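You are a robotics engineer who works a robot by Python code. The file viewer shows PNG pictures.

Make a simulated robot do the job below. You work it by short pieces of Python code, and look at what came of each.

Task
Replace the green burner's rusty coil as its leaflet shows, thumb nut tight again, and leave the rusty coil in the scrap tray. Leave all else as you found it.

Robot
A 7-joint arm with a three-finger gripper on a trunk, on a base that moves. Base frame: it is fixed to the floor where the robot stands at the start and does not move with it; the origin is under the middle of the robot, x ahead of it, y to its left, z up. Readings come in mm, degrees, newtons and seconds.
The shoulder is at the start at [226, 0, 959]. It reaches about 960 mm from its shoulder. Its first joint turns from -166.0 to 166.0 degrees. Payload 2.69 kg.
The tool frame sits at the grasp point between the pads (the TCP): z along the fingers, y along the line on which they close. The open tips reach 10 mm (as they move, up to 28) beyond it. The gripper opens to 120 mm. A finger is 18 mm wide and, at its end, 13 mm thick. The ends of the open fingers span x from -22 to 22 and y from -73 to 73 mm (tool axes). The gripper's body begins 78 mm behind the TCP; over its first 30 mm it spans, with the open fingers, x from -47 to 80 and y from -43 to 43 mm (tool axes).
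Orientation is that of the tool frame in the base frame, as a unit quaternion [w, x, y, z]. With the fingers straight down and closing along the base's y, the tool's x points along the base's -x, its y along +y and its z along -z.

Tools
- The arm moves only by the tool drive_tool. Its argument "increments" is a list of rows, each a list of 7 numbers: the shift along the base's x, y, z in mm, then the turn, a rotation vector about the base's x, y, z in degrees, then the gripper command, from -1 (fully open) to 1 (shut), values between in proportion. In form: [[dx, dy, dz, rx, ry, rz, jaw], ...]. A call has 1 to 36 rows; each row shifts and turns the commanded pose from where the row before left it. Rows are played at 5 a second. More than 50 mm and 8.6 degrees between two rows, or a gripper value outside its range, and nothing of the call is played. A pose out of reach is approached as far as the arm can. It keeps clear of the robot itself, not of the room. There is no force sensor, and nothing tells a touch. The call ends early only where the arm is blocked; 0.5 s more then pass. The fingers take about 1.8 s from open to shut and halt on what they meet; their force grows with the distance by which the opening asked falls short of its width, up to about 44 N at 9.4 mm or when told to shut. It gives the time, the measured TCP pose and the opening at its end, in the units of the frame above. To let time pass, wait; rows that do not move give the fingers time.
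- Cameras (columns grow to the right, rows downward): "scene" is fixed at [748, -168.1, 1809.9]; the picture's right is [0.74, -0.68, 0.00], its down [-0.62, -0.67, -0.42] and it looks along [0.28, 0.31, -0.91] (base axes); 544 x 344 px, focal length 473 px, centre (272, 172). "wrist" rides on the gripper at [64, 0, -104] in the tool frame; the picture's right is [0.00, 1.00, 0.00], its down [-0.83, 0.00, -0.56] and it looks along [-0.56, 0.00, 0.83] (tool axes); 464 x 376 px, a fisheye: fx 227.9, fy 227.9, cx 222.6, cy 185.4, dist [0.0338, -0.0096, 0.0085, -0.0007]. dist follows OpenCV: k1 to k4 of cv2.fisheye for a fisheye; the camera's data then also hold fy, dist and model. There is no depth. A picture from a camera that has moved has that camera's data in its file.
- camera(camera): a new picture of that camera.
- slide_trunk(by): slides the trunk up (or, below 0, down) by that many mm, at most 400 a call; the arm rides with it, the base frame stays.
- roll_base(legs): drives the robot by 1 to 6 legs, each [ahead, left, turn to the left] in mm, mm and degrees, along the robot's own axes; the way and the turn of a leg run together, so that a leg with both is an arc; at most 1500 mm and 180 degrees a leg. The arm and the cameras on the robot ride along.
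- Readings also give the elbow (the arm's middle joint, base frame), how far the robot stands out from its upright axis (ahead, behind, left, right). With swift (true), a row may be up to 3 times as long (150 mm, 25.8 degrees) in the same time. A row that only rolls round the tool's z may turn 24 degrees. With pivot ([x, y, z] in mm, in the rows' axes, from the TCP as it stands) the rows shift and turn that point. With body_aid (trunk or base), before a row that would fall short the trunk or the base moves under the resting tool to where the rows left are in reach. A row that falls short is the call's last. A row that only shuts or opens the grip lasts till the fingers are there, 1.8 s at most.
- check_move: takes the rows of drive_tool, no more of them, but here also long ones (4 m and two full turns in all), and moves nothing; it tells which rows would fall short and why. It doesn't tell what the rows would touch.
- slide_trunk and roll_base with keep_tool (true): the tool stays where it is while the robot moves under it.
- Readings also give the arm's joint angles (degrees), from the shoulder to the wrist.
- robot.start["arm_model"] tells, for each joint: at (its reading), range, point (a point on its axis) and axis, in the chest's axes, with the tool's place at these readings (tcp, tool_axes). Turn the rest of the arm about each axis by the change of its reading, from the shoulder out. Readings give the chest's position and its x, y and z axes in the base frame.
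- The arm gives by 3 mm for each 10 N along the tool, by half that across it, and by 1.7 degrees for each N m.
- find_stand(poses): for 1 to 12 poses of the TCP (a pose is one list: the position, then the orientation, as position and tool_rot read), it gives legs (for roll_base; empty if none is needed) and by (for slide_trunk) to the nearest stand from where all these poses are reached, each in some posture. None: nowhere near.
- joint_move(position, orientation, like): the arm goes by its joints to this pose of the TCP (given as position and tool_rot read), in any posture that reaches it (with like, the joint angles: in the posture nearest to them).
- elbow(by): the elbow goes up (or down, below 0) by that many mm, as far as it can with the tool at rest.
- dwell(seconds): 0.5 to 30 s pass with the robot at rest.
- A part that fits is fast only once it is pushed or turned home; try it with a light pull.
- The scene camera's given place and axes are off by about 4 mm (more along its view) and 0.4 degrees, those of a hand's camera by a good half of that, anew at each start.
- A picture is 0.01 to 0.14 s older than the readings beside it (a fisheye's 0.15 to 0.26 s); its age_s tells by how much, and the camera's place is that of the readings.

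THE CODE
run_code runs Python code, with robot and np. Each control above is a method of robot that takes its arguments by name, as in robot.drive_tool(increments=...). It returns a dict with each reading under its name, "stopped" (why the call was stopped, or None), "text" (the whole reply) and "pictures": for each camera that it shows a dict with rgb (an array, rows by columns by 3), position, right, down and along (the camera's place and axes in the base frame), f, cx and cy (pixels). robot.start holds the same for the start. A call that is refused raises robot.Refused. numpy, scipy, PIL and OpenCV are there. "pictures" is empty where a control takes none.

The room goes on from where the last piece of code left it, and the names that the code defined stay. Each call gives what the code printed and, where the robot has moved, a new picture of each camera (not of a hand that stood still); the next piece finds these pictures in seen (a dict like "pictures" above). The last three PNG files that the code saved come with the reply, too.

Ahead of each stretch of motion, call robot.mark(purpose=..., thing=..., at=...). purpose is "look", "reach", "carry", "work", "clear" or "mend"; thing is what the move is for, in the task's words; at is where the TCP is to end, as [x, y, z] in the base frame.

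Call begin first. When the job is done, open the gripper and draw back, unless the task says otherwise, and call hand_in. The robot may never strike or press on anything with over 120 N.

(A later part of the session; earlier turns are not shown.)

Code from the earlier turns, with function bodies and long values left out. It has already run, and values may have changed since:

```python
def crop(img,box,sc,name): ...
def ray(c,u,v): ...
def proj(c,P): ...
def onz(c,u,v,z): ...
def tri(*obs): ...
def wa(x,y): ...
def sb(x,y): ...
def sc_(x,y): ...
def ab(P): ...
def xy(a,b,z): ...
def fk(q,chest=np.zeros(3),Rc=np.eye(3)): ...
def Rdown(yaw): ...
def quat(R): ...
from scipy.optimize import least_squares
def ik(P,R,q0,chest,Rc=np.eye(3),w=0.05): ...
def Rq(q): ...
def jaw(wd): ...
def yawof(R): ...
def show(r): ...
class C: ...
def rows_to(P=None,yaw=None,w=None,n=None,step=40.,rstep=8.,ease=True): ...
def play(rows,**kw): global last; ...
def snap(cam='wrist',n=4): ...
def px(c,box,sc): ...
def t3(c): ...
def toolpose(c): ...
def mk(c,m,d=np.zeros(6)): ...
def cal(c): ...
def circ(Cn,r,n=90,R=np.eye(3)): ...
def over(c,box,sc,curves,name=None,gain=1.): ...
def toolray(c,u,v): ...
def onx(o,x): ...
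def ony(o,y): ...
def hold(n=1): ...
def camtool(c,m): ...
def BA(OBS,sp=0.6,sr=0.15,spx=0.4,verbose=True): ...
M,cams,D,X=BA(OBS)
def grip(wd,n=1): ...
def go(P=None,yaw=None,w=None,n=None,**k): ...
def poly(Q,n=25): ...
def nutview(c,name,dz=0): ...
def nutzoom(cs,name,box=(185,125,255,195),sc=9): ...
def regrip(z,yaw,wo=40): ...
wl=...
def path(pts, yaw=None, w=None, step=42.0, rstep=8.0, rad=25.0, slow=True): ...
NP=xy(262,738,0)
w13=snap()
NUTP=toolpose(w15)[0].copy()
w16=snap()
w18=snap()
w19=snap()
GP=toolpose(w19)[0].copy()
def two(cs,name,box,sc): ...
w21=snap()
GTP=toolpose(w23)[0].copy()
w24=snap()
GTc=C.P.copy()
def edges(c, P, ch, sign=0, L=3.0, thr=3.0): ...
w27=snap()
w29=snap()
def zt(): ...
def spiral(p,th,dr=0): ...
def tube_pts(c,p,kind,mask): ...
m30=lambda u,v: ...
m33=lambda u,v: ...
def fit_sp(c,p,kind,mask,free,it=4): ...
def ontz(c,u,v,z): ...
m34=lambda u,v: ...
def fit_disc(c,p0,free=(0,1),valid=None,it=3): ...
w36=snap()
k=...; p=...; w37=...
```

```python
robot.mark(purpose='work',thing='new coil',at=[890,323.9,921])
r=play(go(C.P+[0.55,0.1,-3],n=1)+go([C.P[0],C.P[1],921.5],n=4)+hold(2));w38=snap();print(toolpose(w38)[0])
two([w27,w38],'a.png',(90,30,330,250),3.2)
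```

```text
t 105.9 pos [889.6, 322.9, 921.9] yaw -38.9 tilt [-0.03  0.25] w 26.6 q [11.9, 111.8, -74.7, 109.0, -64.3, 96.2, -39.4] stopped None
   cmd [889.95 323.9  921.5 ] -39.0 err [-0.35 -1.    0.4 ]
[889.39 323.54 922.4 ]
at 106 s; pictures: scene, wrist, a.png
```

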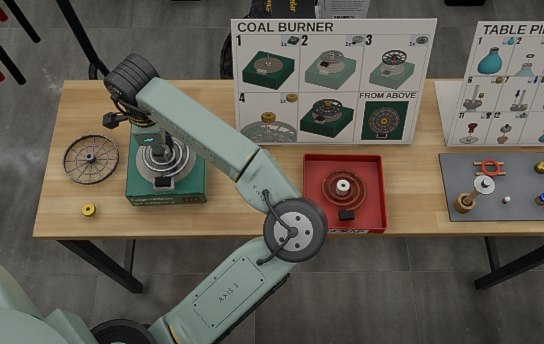

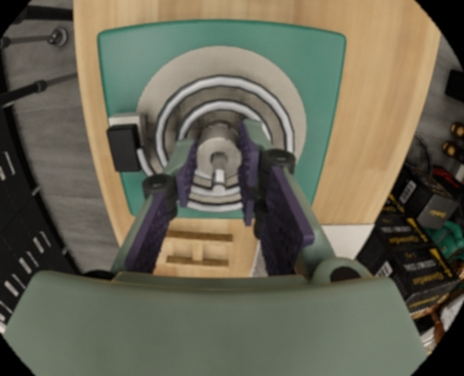

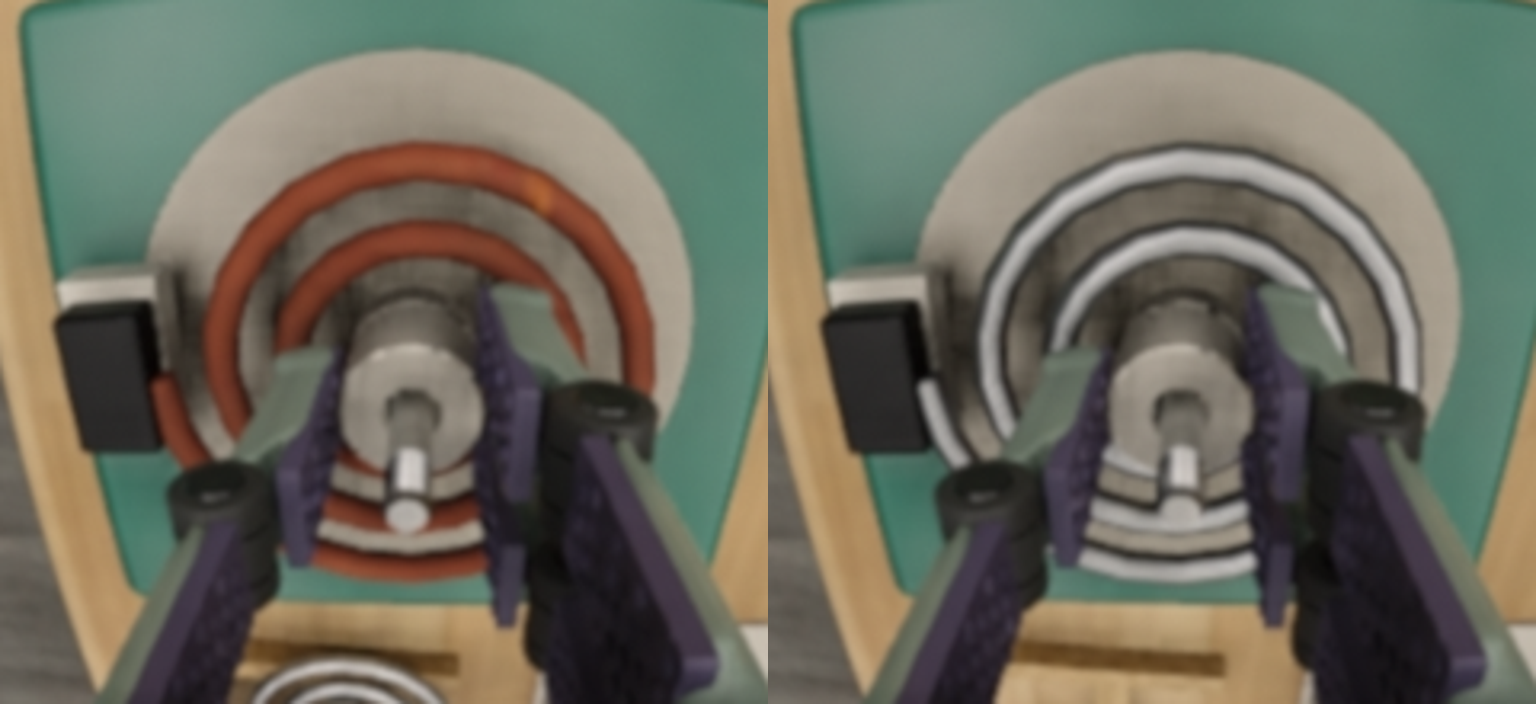

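```python
r=play(go(C.P+[0.2,0.3,-8.5],n=3)+hold(2));w39=snap();print(toolpose(w39)[0])
r=play(go([C.P[0],C.P[1],924.0],n=3)+hold(2));w40=snap();print(toolpose(w40)[0])
two([w27,w39,w40],'a.png',(90,30,330,250),2.2)
two([w27,w39,w40],'b.png',(198,140,238,200),12)
```

```text
t 107.0 pos [889.9, 322.7, 920.9] yaw -38.9 tilt [0.01 0.36] w 26.6 q [11.8, 111.7, -74.8, 109.1, -64.6, 96.0, -39.3] stopped None
   cmd [890.15 324.2  913.  ] -39.0 err [-0.25 -1.5   7.9 ]
[890.02 323.04 921.42]
t 108.1 pos [889.9, 322.7, 920.9] yaw -38.9 tilt [0.01 0.36] w 26.6 q [11.9, 111.8, -74.6, 109.1, -64.4, 96.1, -39.3] stopped None
   cmd [890.15 324.2  924.  ] -39.0 err [-0.25 -1.5  -3.1 ]
[890.03 323.05 921.44]
at 108 s; pictures: scene, wrist, a.png, b.png
```

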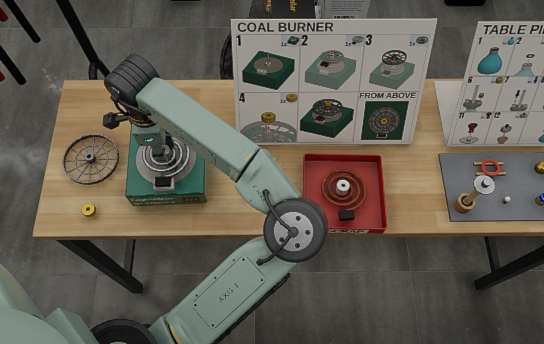

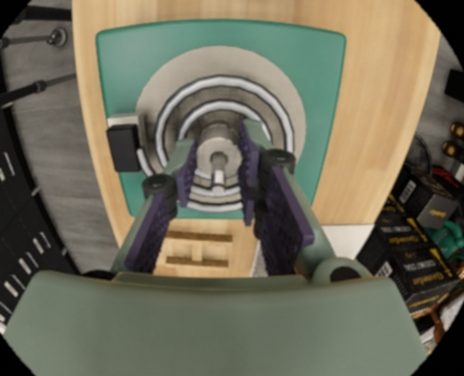

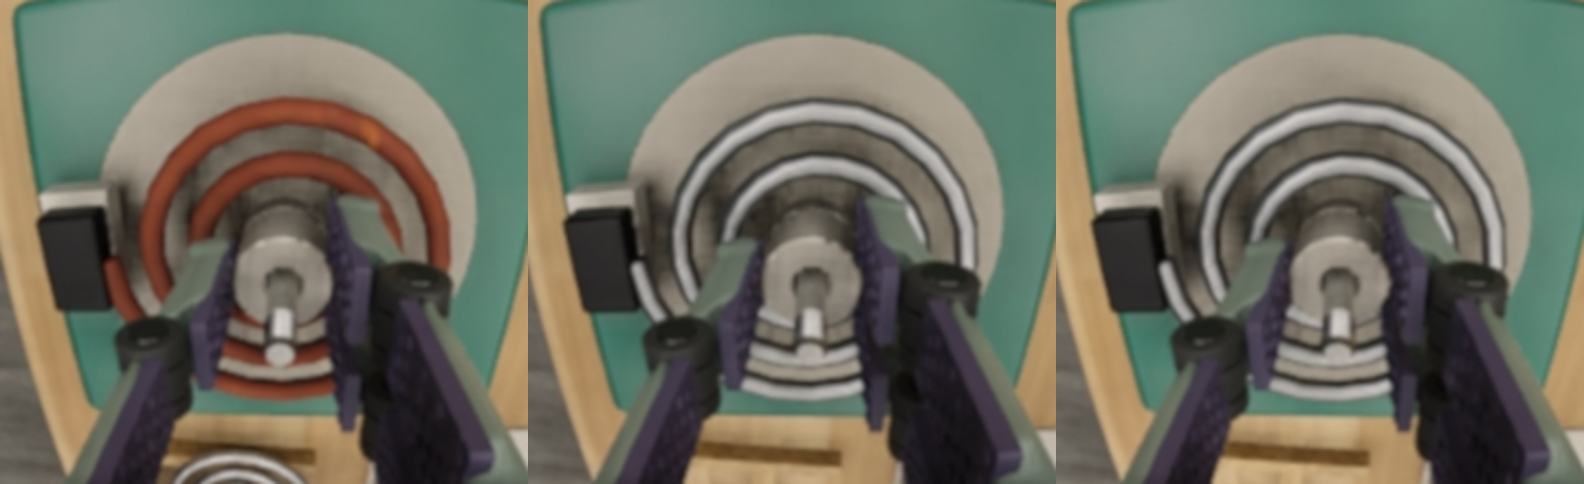

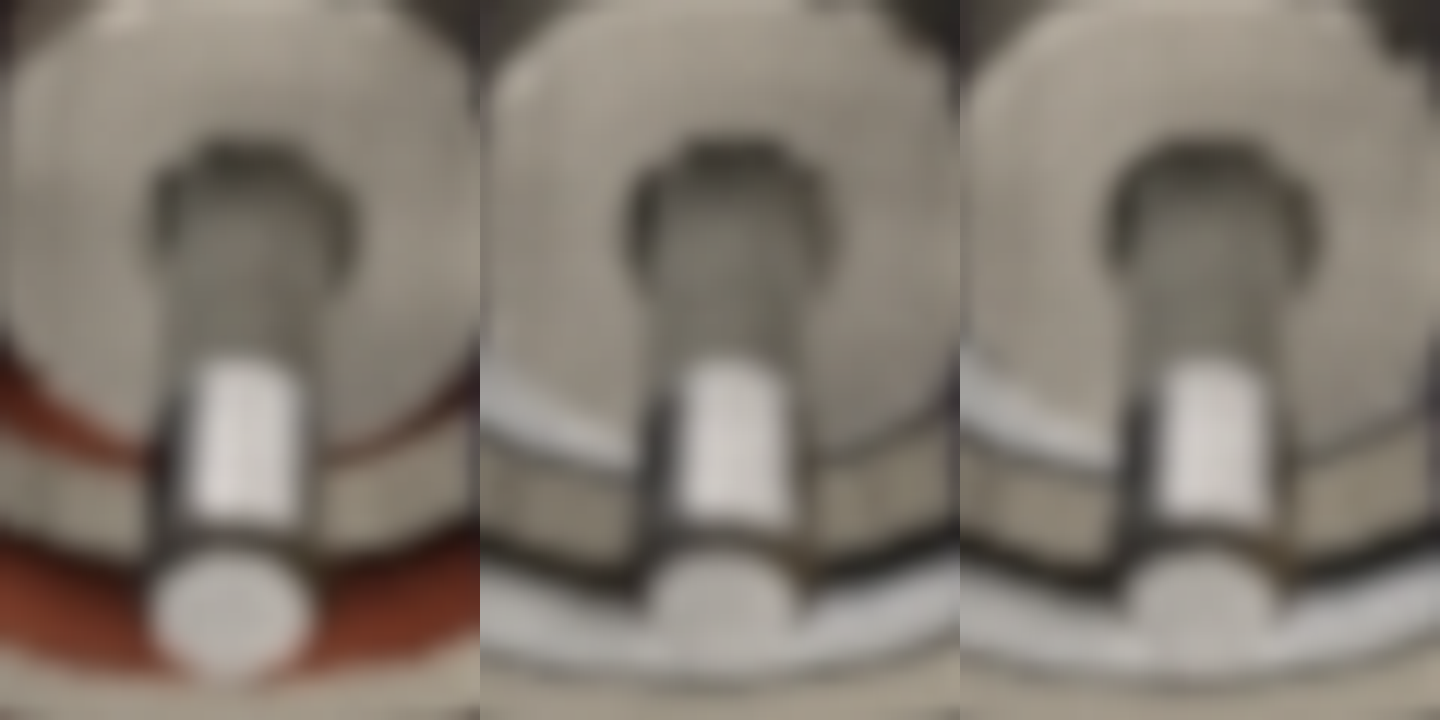

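```python
robot.mark(purpose='clear',thing='new coil',at=[890.2,324.2,985])
r=play(go([C.P[0],C.P[1],921.3],n=1)+grip(44))
robot.mark(purpose='reach',thing='guard',at=[float(GTc[0]),float(GTc[1]),836])
r=play(path([[C.P[0],C.P[1],1000],[GTc[0],GTc[1],990],[GTc[0],GTc[1],865]],yaw=51,rad=40)+go([GTc[0],GTc[1],836.8],n=3)+hold(3));w41=snap();print(toolpose(w41)[0],GTP)
two([w24,w41],'a.png',(110,10,330,240),3.2)
sx=snap('scene');crop(sx['rgb'],(120,115,215,210),10,'c.png')
```

```text
t 109.0 pos [890.0, 322.8, 921.2] yaw -38.9 tilt [0.01 0.36] w 44.3 q [11.9, 111.8, -74.7, 109.1, -64.4, 96.1, -39.3] stopped None
   cmd [890.15 324.2  921.3 ] -39.0 err [-0.15 -1.4  -0.1 ]
t 113.5 pos [769.2, 471.8, 835.2] yaw 50.9 tilt [-0.1  -0.05] w 44.3 q [-18.7, 99.4, -81.3, 101.0, -79.0, 96.6, -109.6] stopped None
   cmd [768.02 472.87 836.8 ] 51.0 err [ 1.18 -1.07 -1.6 ]
[769.23 471.76 836.21] [767.36 473.33 836.  ]
at 114 s; pictures: scene, wrist, a.png, c.png
```

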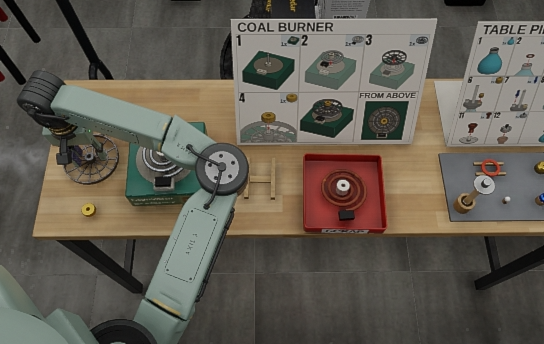

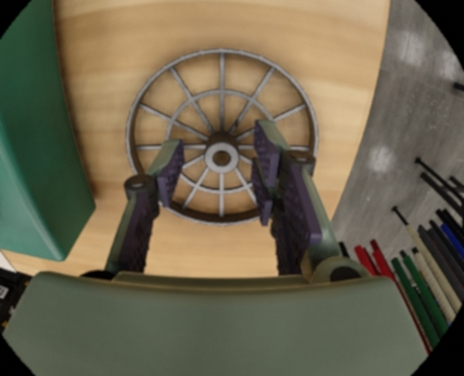

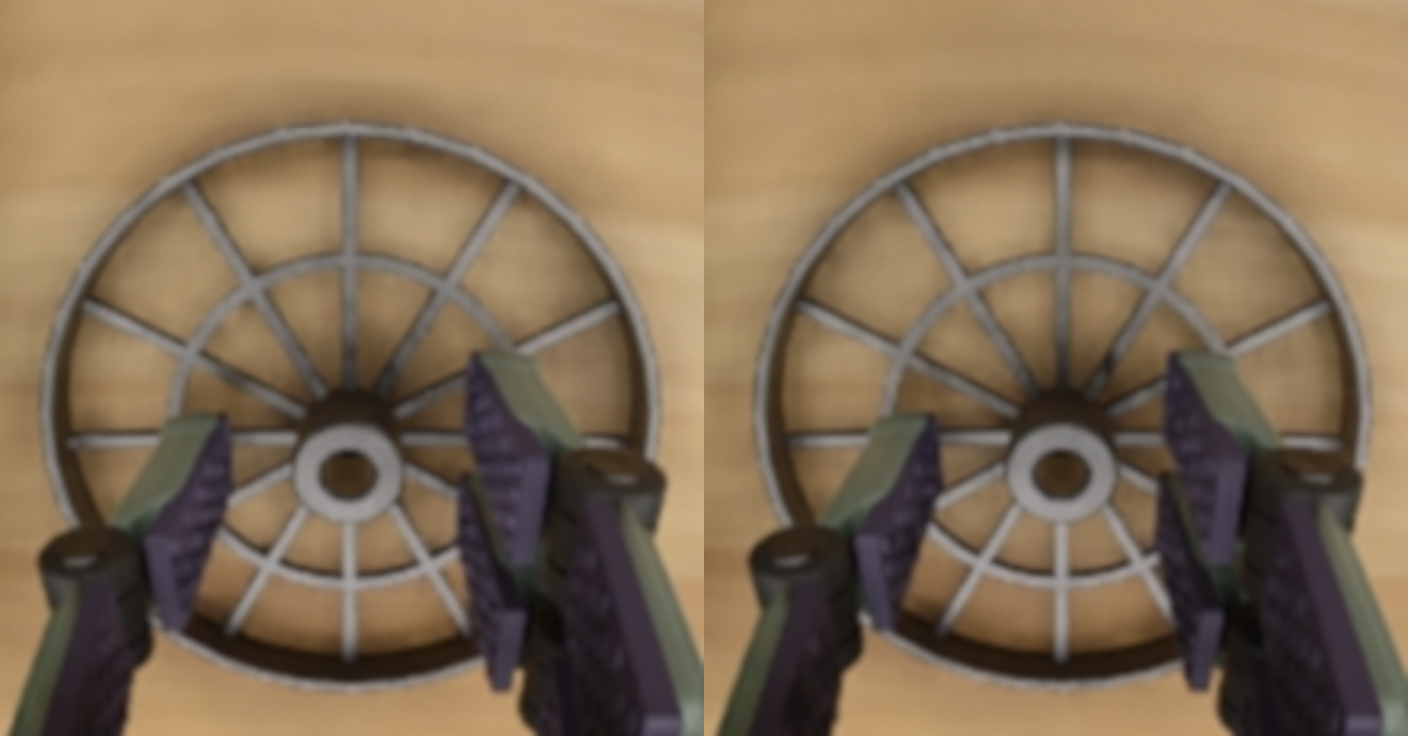

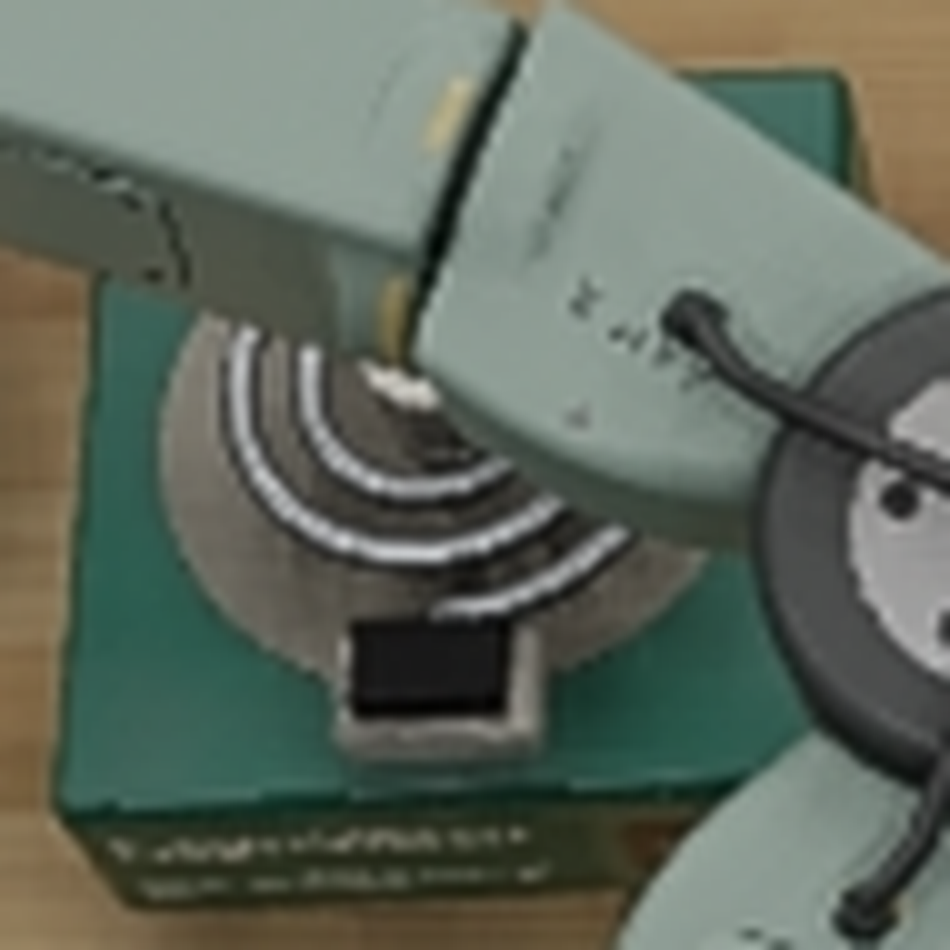

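```python
r=play(go(C.P+[-1.4,1.1,0],n=1,w=32)+grip(0)+hold(1))
robot.mark(purpose='carry',thing='guard',at=[890.6,324.9,942])
r=play(path([[C.P[0],C.P[1],1000],[890.3,324.6,1005],[890.3,324.6,988]],rad=45)+hold(3));w42=snap();print(toolpose(w42)[0],toolpose(w21)[0])
for nm in ('w19','w20','w21','w42'):
    c=globals()[nm]
    p,n,rms,k=fit_disc(c,[890,325,866,66.8],(0,1,3))
    print(nm,p,n,rms,'tcp',k['Pt'],'disc-tcp',p[:2]-k['Pt'][:2],'tilt',np.degrees(k['Rt'][:2,2]))
two([w21,w42],'a.png',(110,10,330,240),3.2)
two([w21,w42],'c.png',(185,100,255,185),10)
```

```text
t 114.8 pos [766.6, 472.2, 836.9] yaw 50.8 tilt [0. 0.] w 21.0 q [-19.1, 99.4, -81.4, 100.8, -79.0, 96.6, -109.4] stopped None
   cmd [766.62 473.97 836.8 ] 51.0 err [-0.02 -1.77  0.1 ]
t 117.9 pos [890.2, 324.2, 986.7] yaw 50.9 tilt [-0.05 -0.15] w 21.0 q [8.1, 110.4, -65.6, 102.2, -63.6, 107.8, -127.9] stopped None
   cmd [890.3 324.6 988. ] 51.0 err [-0.1 -0.4 -1.3]
[889.99 324.57 987.5 ] [890.97 325.31 990.04]
w19 [890.7  325.84 866.    66.97] 34 0.41 tcp [891.21 325.61 941.72] disc-tcp [-0.51  0.22] tilt [-0.23  0.03]
w20 [889.96 324.25 866.    67.08] 46 0.61 tcp [890.25 324.2  949.55] disc-tcp [-0.29  0.05] tilt [-0.22  0.02]
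w21 [890.68 325.03 866.    67.19] 66 0.56 tcp [890.97 325.31 990.04] disc-tcp [-0.29 -0.29] tilt [-0.21  0.07]
w42 [891.56 324.55 866.    66.82] 77 0.69 tcp [889.99 324.57 987.5 ] disc-tcp [ 1.58 -0.02] tilt [-0.05 -0.17]
at 118 s; pictures: scene, wrist, a.png, c.png
```

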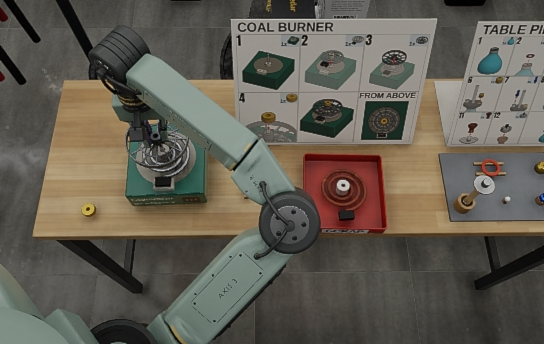

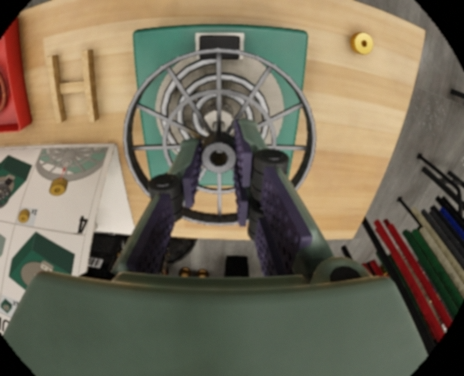

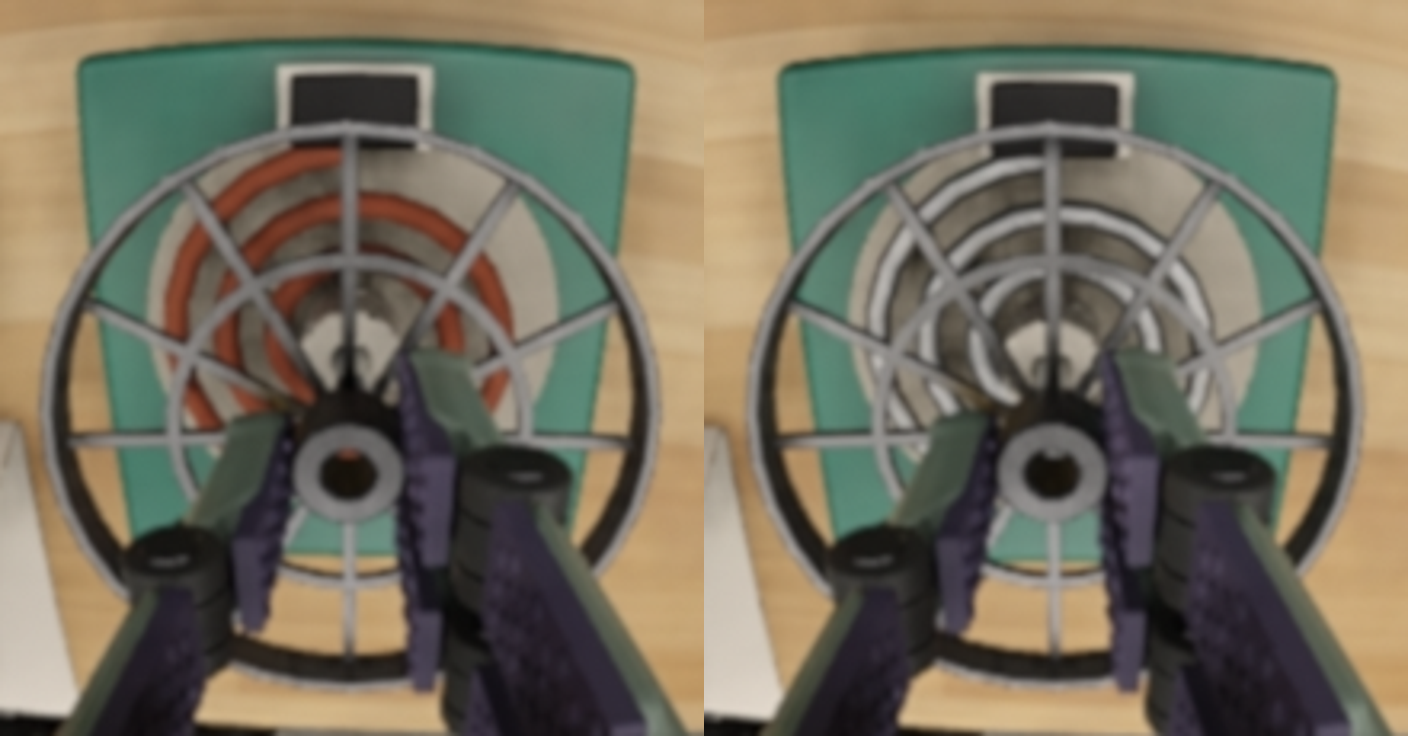

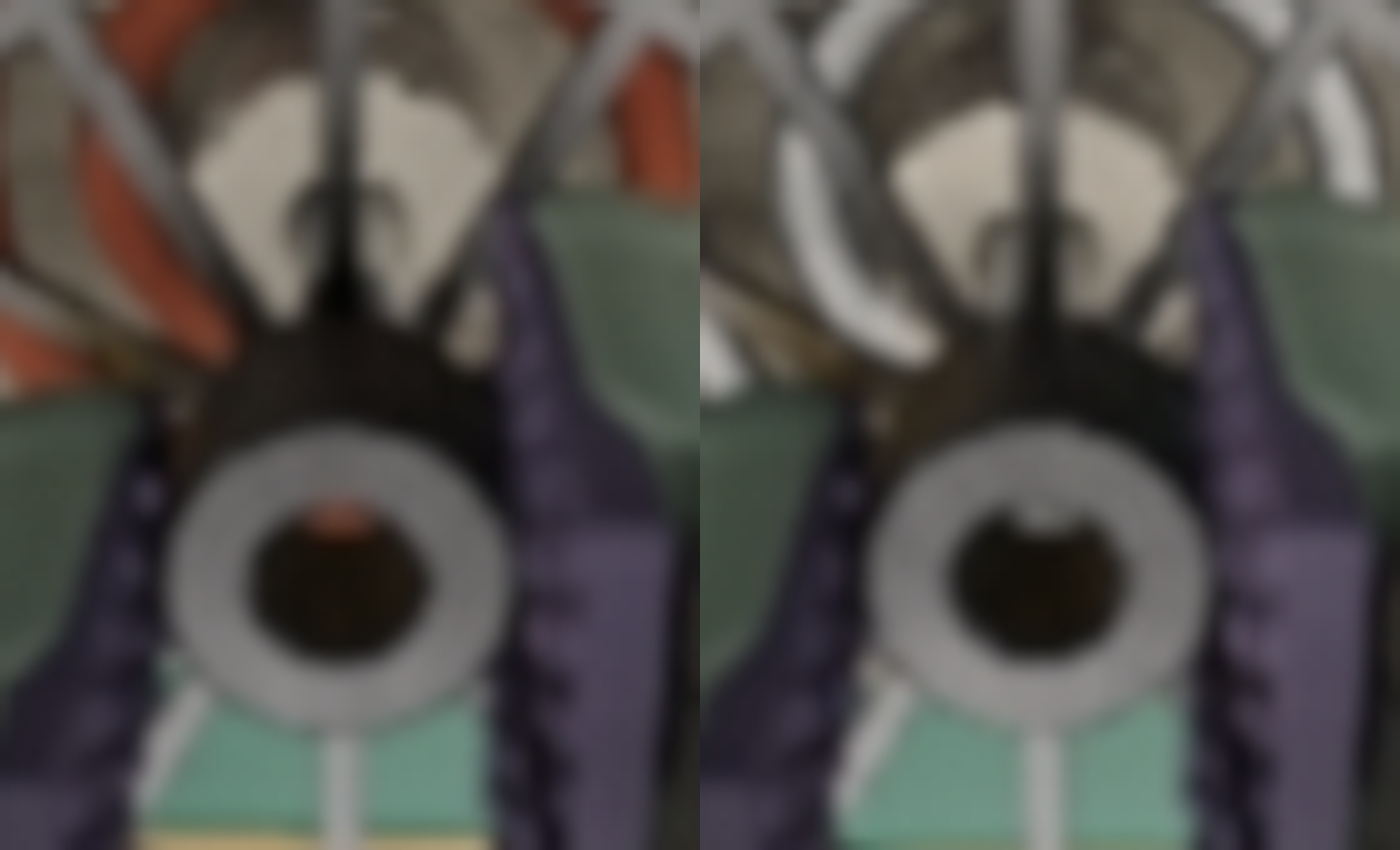

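```python
r=play(go(C.P+[1.2,0.6,-6],n=1)+go(C.P+[0,0,-15],n=3)+hold(1));z=zt();print(z)
if z-C.P[2]<1.5:
    r=play(go([C.P[0]-0.3,C.P[1],946],n=2)+go([C.P[0],C.P[1],939.5],n=2)+hold(3));w43=snap();print(toolpose(w43)[0],GP)
    two([w19,w43],'a.png',(110,10,330,240),3.2)
    two([w19,w43],'c.png',(185,100,255,185),10)
```

```text
t 119.0 pos [892.1, 323.9, 967.3] yaw 50.9 tilt [-0.05 -0.15] w 21.0 q [8.4, 108.7, -67.2, 104.1, -65.3, 106.2, -127.6] stopped None
   cmd [891.5 325.2 967. ] 51.0 err [ 0.6 -1.3  0.3]
966.3985842332427
t 120.5 pos [890.1, 324.0, 942.7] yaw 50.8 tilt [0.1  0.05] w 21.0 q [9.0, 106.8, -69.0, 106.7, -67.3, 104.3, -127.0] stopped None
   cmd [891.2 325.2 939.5] 51.0 err [-1.1 -1.2  3.2]
[890.34 324.69 942.65] [891.21 325.61 941.72]
at 121 s; pictures: scene, wrist, a.png, c.png
```

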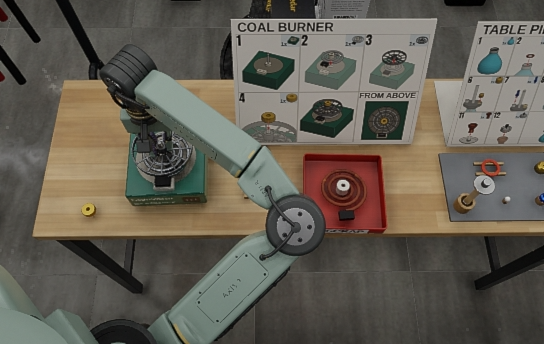

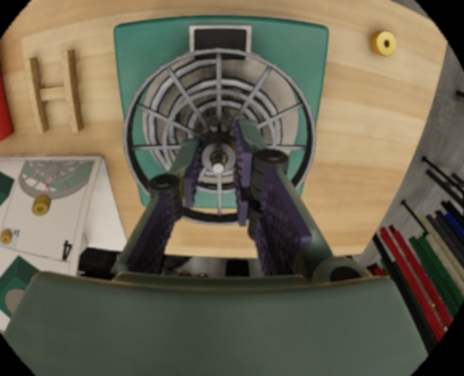

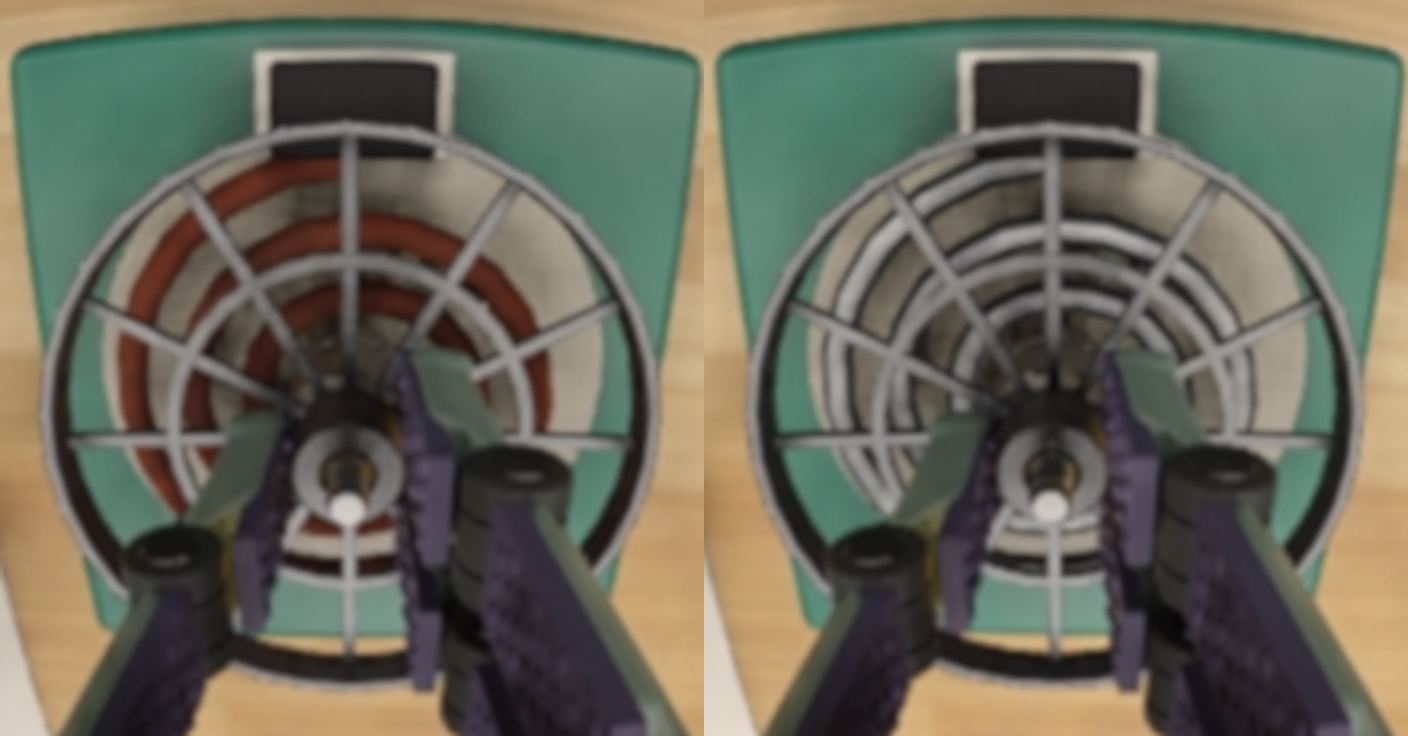

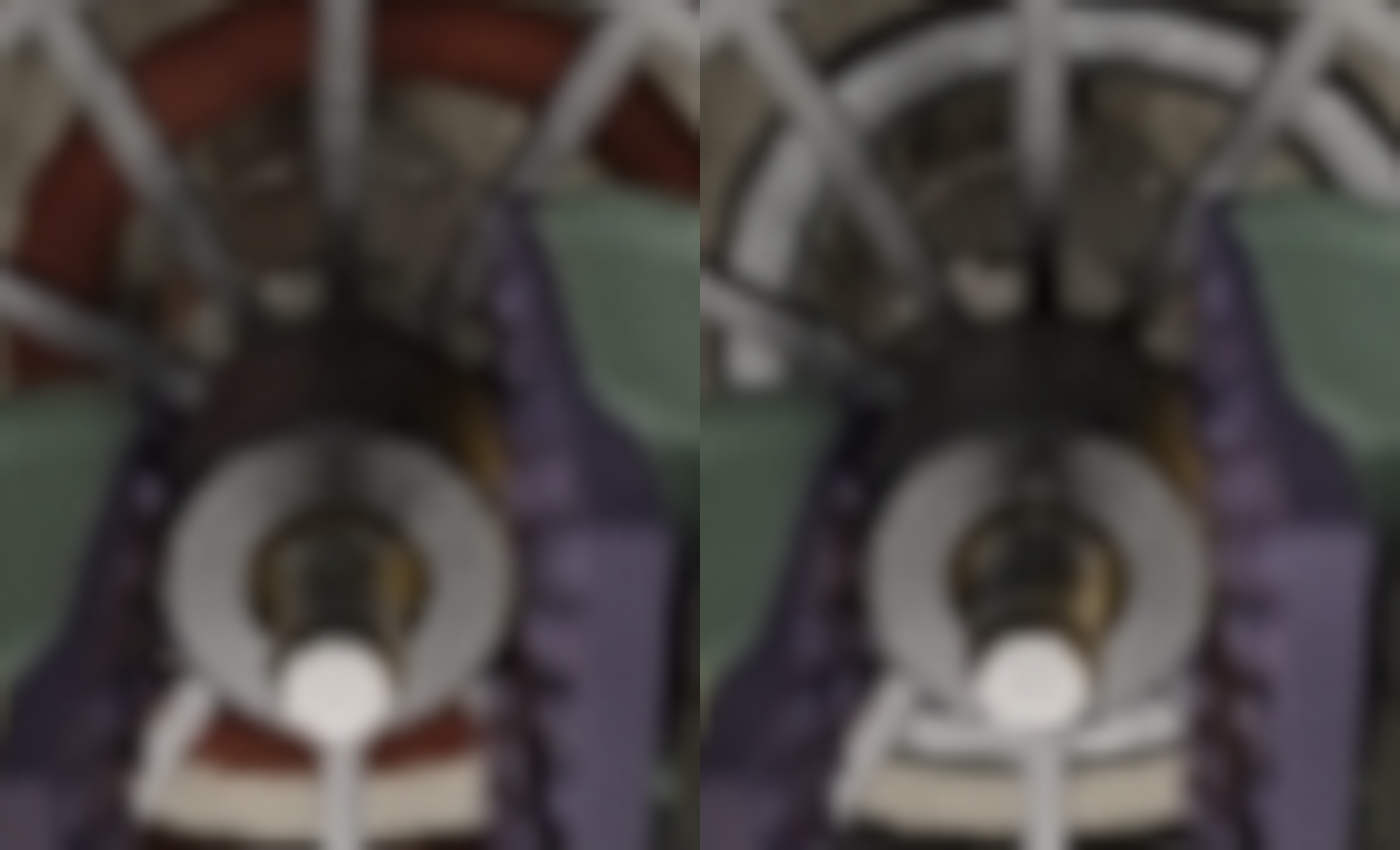

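```python
robot.mark(purpose='work',thing='guard',at=[890.6,324.9,942])
r=play(go(C.P+[0,0,-4.5],n=2)+hold(1));print(zt())
robot.mark(purpose='clear',thing='guard',at=[890.6,324.9,985])
r=play(go([C.P[0],C.P[1],942.5],n=2)+grip(46)+hold(1));w44=snap()
robot.mark(purpose='reach',thing='thumb nut',at=[float(NP[0]),float(NP[1]),830])
r=play(path([[C.P[0],C.P[1],1000],NP+[0,0,990],NP+[0,0,850]],yaw=90,rad=45)+hold(3));w45=snap();print(toolpose(w45)[0],NUTP)
two([w18,w44],'c.png',(185,100,255,185),10)
crop(w45['rgb'],(165,100,275,200),8,'a.png')
```

```text
t 121.2 pos [890.0, 324.0, 942.7] yaw 50.8 tilt [0.05 0.15] w 21.0 q [9.0, 106.7, -69.0, 106.8, -67.4, 104.2, -127.0] stopped None
   cmd [891.2 325.2 935. ] 51.0 err [-1.2 -1.2  7.7]
942.6304107711658
t 122.5 pos [890.5, 324.2, 940.7] yaw 50.8 tilt [0.05 0.15] w 46.4 q [9.1, 106.7, -68.9, 106.9, -67.4, 104.1, -126.9] stopped None
   cmd [891.2 325.2 942.5] 51.0 err [-0.7 -1.  -1.8]
t 125.6 pos [691.8, 364.5, 851.3] yaw 90.3 tilt [ 0. -0.] w 46.4 q [-10.5, 104.0, -75.9, 124.9, -70.5, 93.2, -132.4] stopped None
   cmd [692.51 365.69 850.  ] 90.0 err [-0.71 -1.19  1.3 ]
[691.31 365.53 851.04] [693.37 365.5  829.28]
at 126 s; pictures: scene, wrist, c.png, a.png
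```

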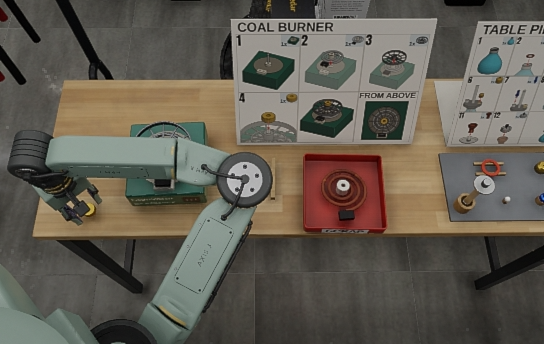

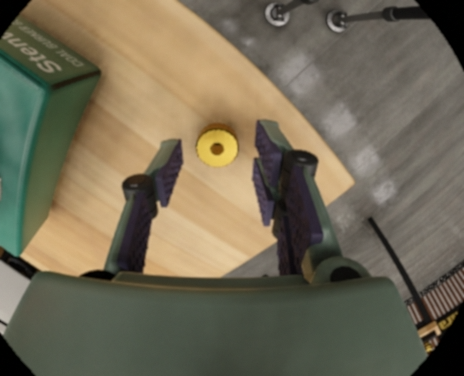

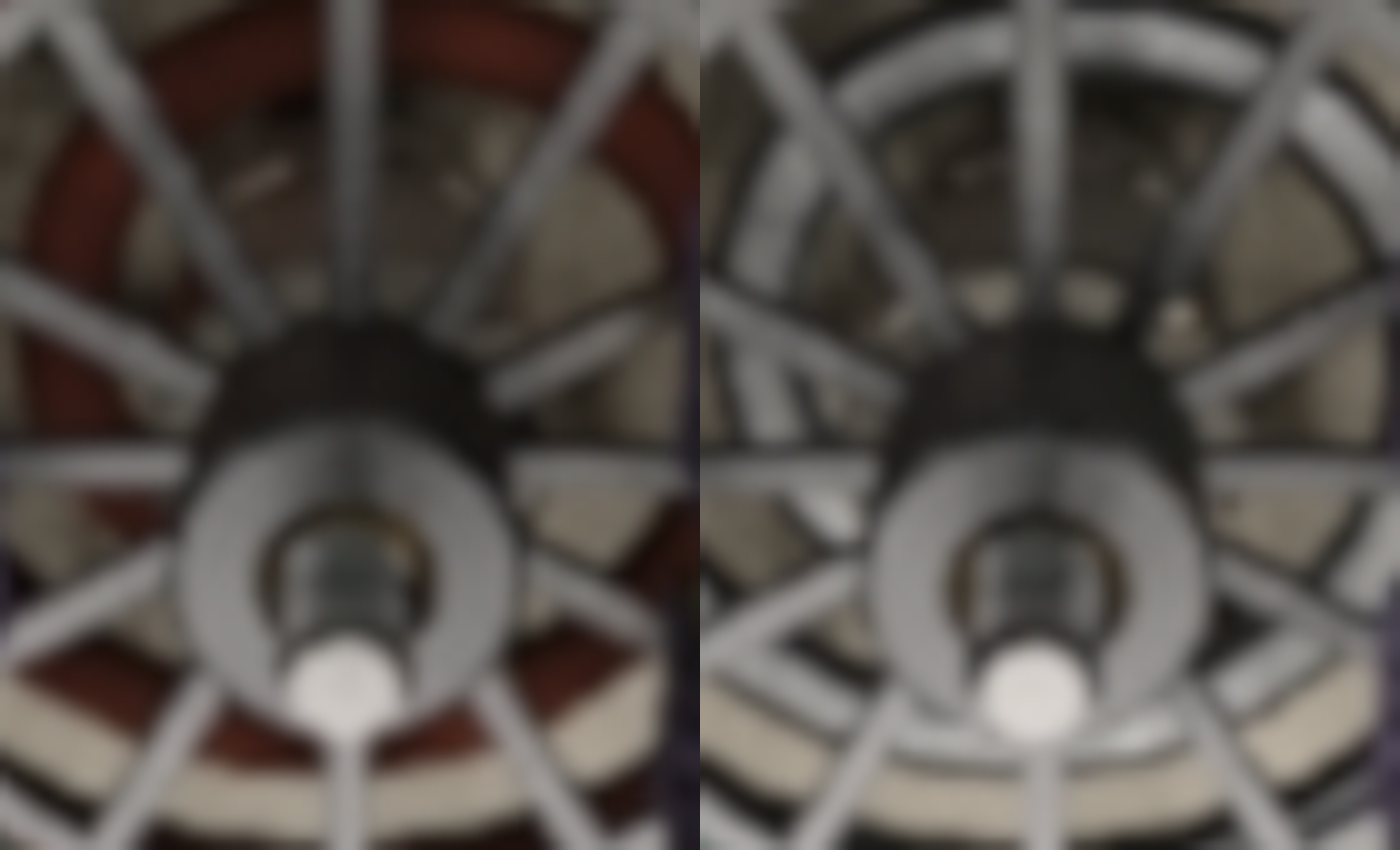

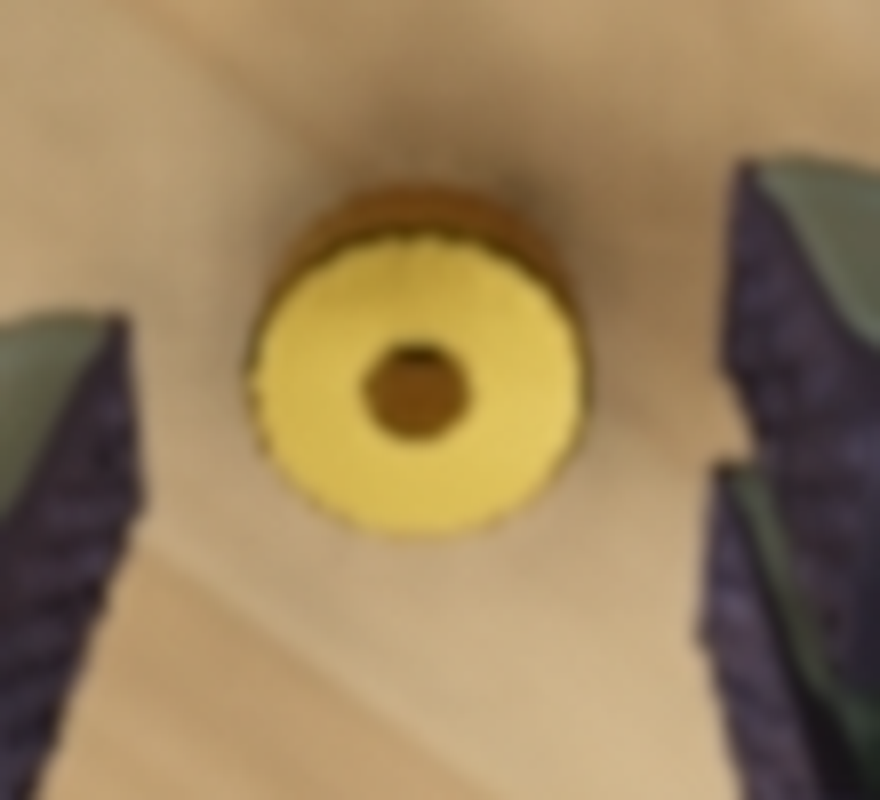

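```python
def fit_nut(c,p0,free=(0,1)):
    ct=camtool(c,M);p=np.array(p0,float);free=list(free)
    for j in range(3):
        E=edges(ct,circ(p[:3],p[3],60),[1,1,0],L=3 if j==0 else 2,thr=10);ii=E[:,0].astype(int)
        def f(x):
            pp=p.copy();pp[free]=x;return ((proj(ct,circ(pp[:3],pp[3],60)[ii])-E[:,1:3])*E[:,3:5]).sum(1)
        r=least_squares(f,p[free],loss='soft_l1',f_scale=.3);p[free]=r.x
    return p
def hole(c,z,g):
    ct=camtool(c,M);im=c['rgb'].astype(float)[...,1];u,v=g
    for j in range(3):
        u0,v0=int(round(u)),int(round(v));sub=im[v0-11:v0+12,u0-11:u0+12];yy,xx=np.mgrid[v0-11:v0+12,u0-11:u0+12]
        m=np.hypot(xx-u,yy-v)<10.5;ring=m&(np.hypot(xx-u,yy-v)>9)
        hi_=np.median(sub[ring]);lo_=np.percentile(sub[m],25);wt=np.clip((hi_*0.8-sub)/(hi_*0.8-lo_),0,1)*m
        u,v=(wt*xx).sum()/wt.sum(),(wt*yy).sum()/wt.sum()
    return onz(ct,u,v,z),(round(u,2),round(v,2))
print(hole(w16,15.2,(218,162)),hole(wl,15.2,(218,162)),hole(w13,15.2,(218,162)))
h,_=hole(w45,toolpose(w45)[0][2]-814,(217,149));print(h)
d=Rdown(C.yaw)@np.array([h[0]+0.3,h[1]-0.4,0]);print(d)
r=play(go(C.P+d+[0,0,-16],n=2,w=40)+go(C.P+[0,0,-4.2],n=1)+hold(3));w46=snap();print(toolpose(w46)[0])
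print(hole(w46,toolpose(w46)[0][2]-814,(218,161)))
two([w16,w46],'a.png',(165,110,275,200),7)
```

```text
(array([-0.3 ,  0.44, 15.2 ]), (np.float64(217.89), np.float64(161.83))) (array([-0.11,  0.42, 15.2 ]), (np.float64(217.86), np.float64(161.55))) (array([-0.07,  0.38, 15.2 ]), (np.float64(217.79), np.float64(161.49)))
[-1.48 -0.94 37.04]
[1.34 1.18 0.  ]
t 126.9 pos [694.0, 365.2, 829.5] yaw 90.3 tilt [ 0. -0.] w 40.5 q [-10.4, 102.6, -78.5, 125.9, -73.1, 91.7, -132.2] stopped None
   cmd [693.84 366.87 829.8 ] 90.0 err [ 0.16 -1.67 -0.3 ]
[693.23 365.87 829.55]
(array([-0.52,  0.77, 15.55]), (np.float64(218.46), np.float64(161.88)))
at 127 s; pictures: scene, wrist, a.png
```

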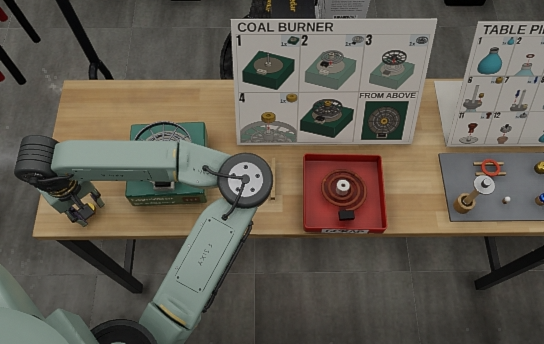

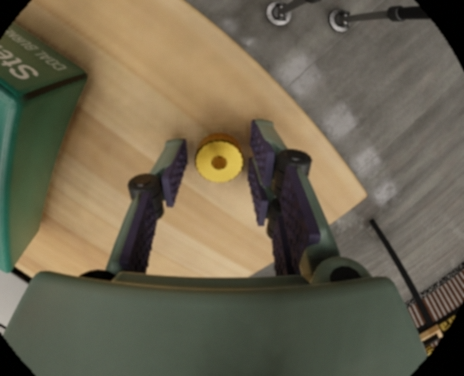

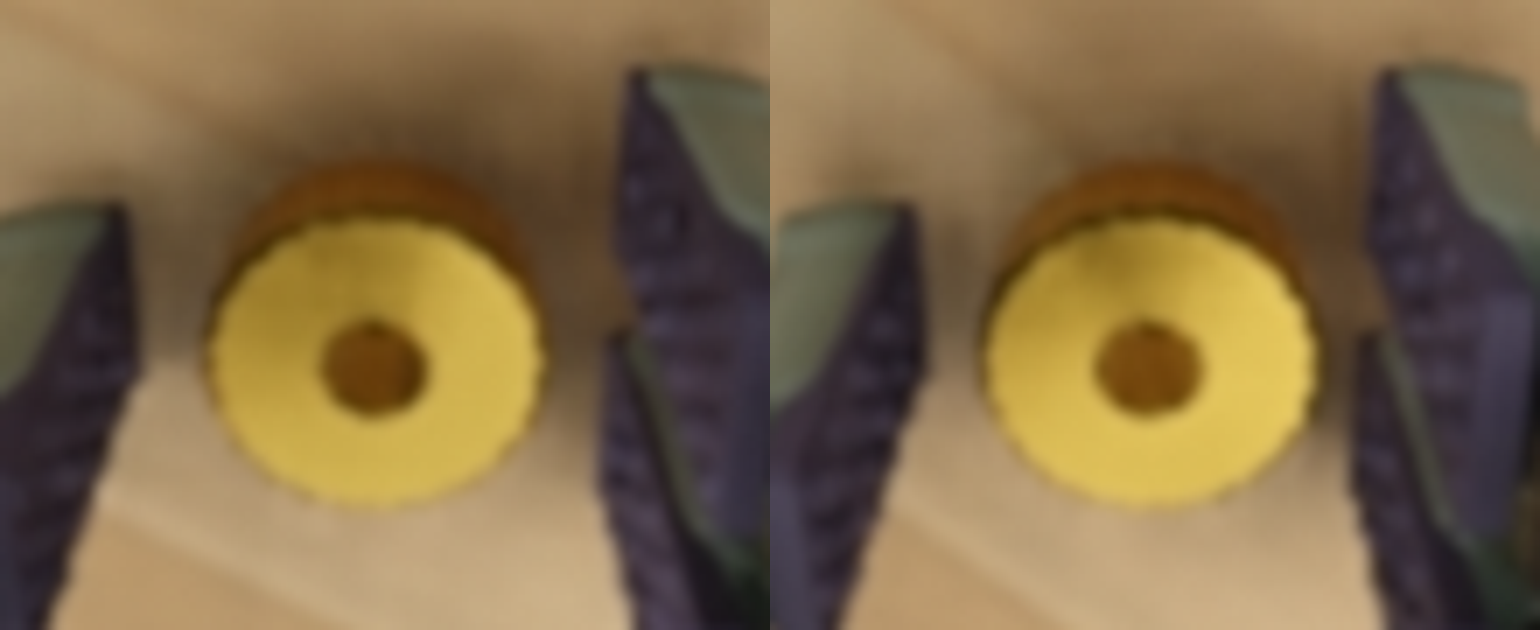

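```python
r=play(go(C.P+[0,0.3,0.3],n=1,w=36)+grip(0)+hold(1))
robot.mark(purpose='carry',thing='thumb nut',at=[890.5,324.6,960])
rows=path([[C.P[0],C.P[1],990],[890.5,324.6,995],[890.5,324.6,973]],yaw=90,rad=45)+hold(3)
print(robot.check_move(increments=rows)['text'])
r=play(rows);w47=snap();print(toolpose(w47)[0]);print(hole(w47,15.5,(218,161)))
for nm in ('w12','wl','w13','w47'):
    c=globals()[nm]
    p,n,rms,k=fit_disc(c,[890,325,866,66.8],(0,1,3))
    print(nm,p,n,rms,'tcp',k['Pt'],'disc-tcp',p[:2]-k['Pt'][:2],'tilt',np.degrees(k['Rt'][:2,2]))
two([wl,w47,w13],'a.png',(110,10,330,240),2.4)
two([wl,w47,w13],'c.png',(185,100,255,185),7)
```

```text
t 128.5 pos [695.1, 365.6, 830.4] yaw 90.3 tilt [ 0. -0.] w 28.8 q [-10.5, 102.6, -78.6, 125.7, -73.1, 91.7, -132.3] stopped None
   cmd [693.84 367.17 830.1 ] 90.0 err [ 1.26 -1.57  0.3 ]
every row is in reach
t 131.6 pos [890.4, 322.7, 972.7] yaw 90.3 tilt [ 0. -0.] w 28.8 q [7.1, 106.1, -64.3, 103.8, -67.0, 109.8, -165.5] stopped None
   cmd [890.5 324.6 973. ] 90.0 err [-0.1 -1.9 -0.3]
[890.3 323.8 973. ]
(array([ 0.92, -0.09, 15.5 ]), (np.float64(217.01), np.float64(159.78)))
w12 [890.66 325.1  866.    66.97] 41 0.18 tcp [890.44 324.32 957.07] disc-tcp [0.22 0.78] tilt [-0.09 -0.23]
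wl [890.   325.76 866.    67.21] 64 0.28 tcp [890.54 324.95 963.55] disc-tcp [-0.54  0.81] tilt [-0.22 -0.09]
w13 [891.3  325.37 866.    67.18] 65 0.47 tcp [890.63 325.05 991.35] disc-tcp [0.67 0.32] tilt [-0.19 -0.05]
w47 [890.17 325.83 866.    67.2 ] 49 0.33 tcp [890.3 323.8 973. ] disc-tcp [-0.13  2.03] tilt [0.03 0.  ]
at 132 s; pictures: scene, wrist, a.png, c.png
```

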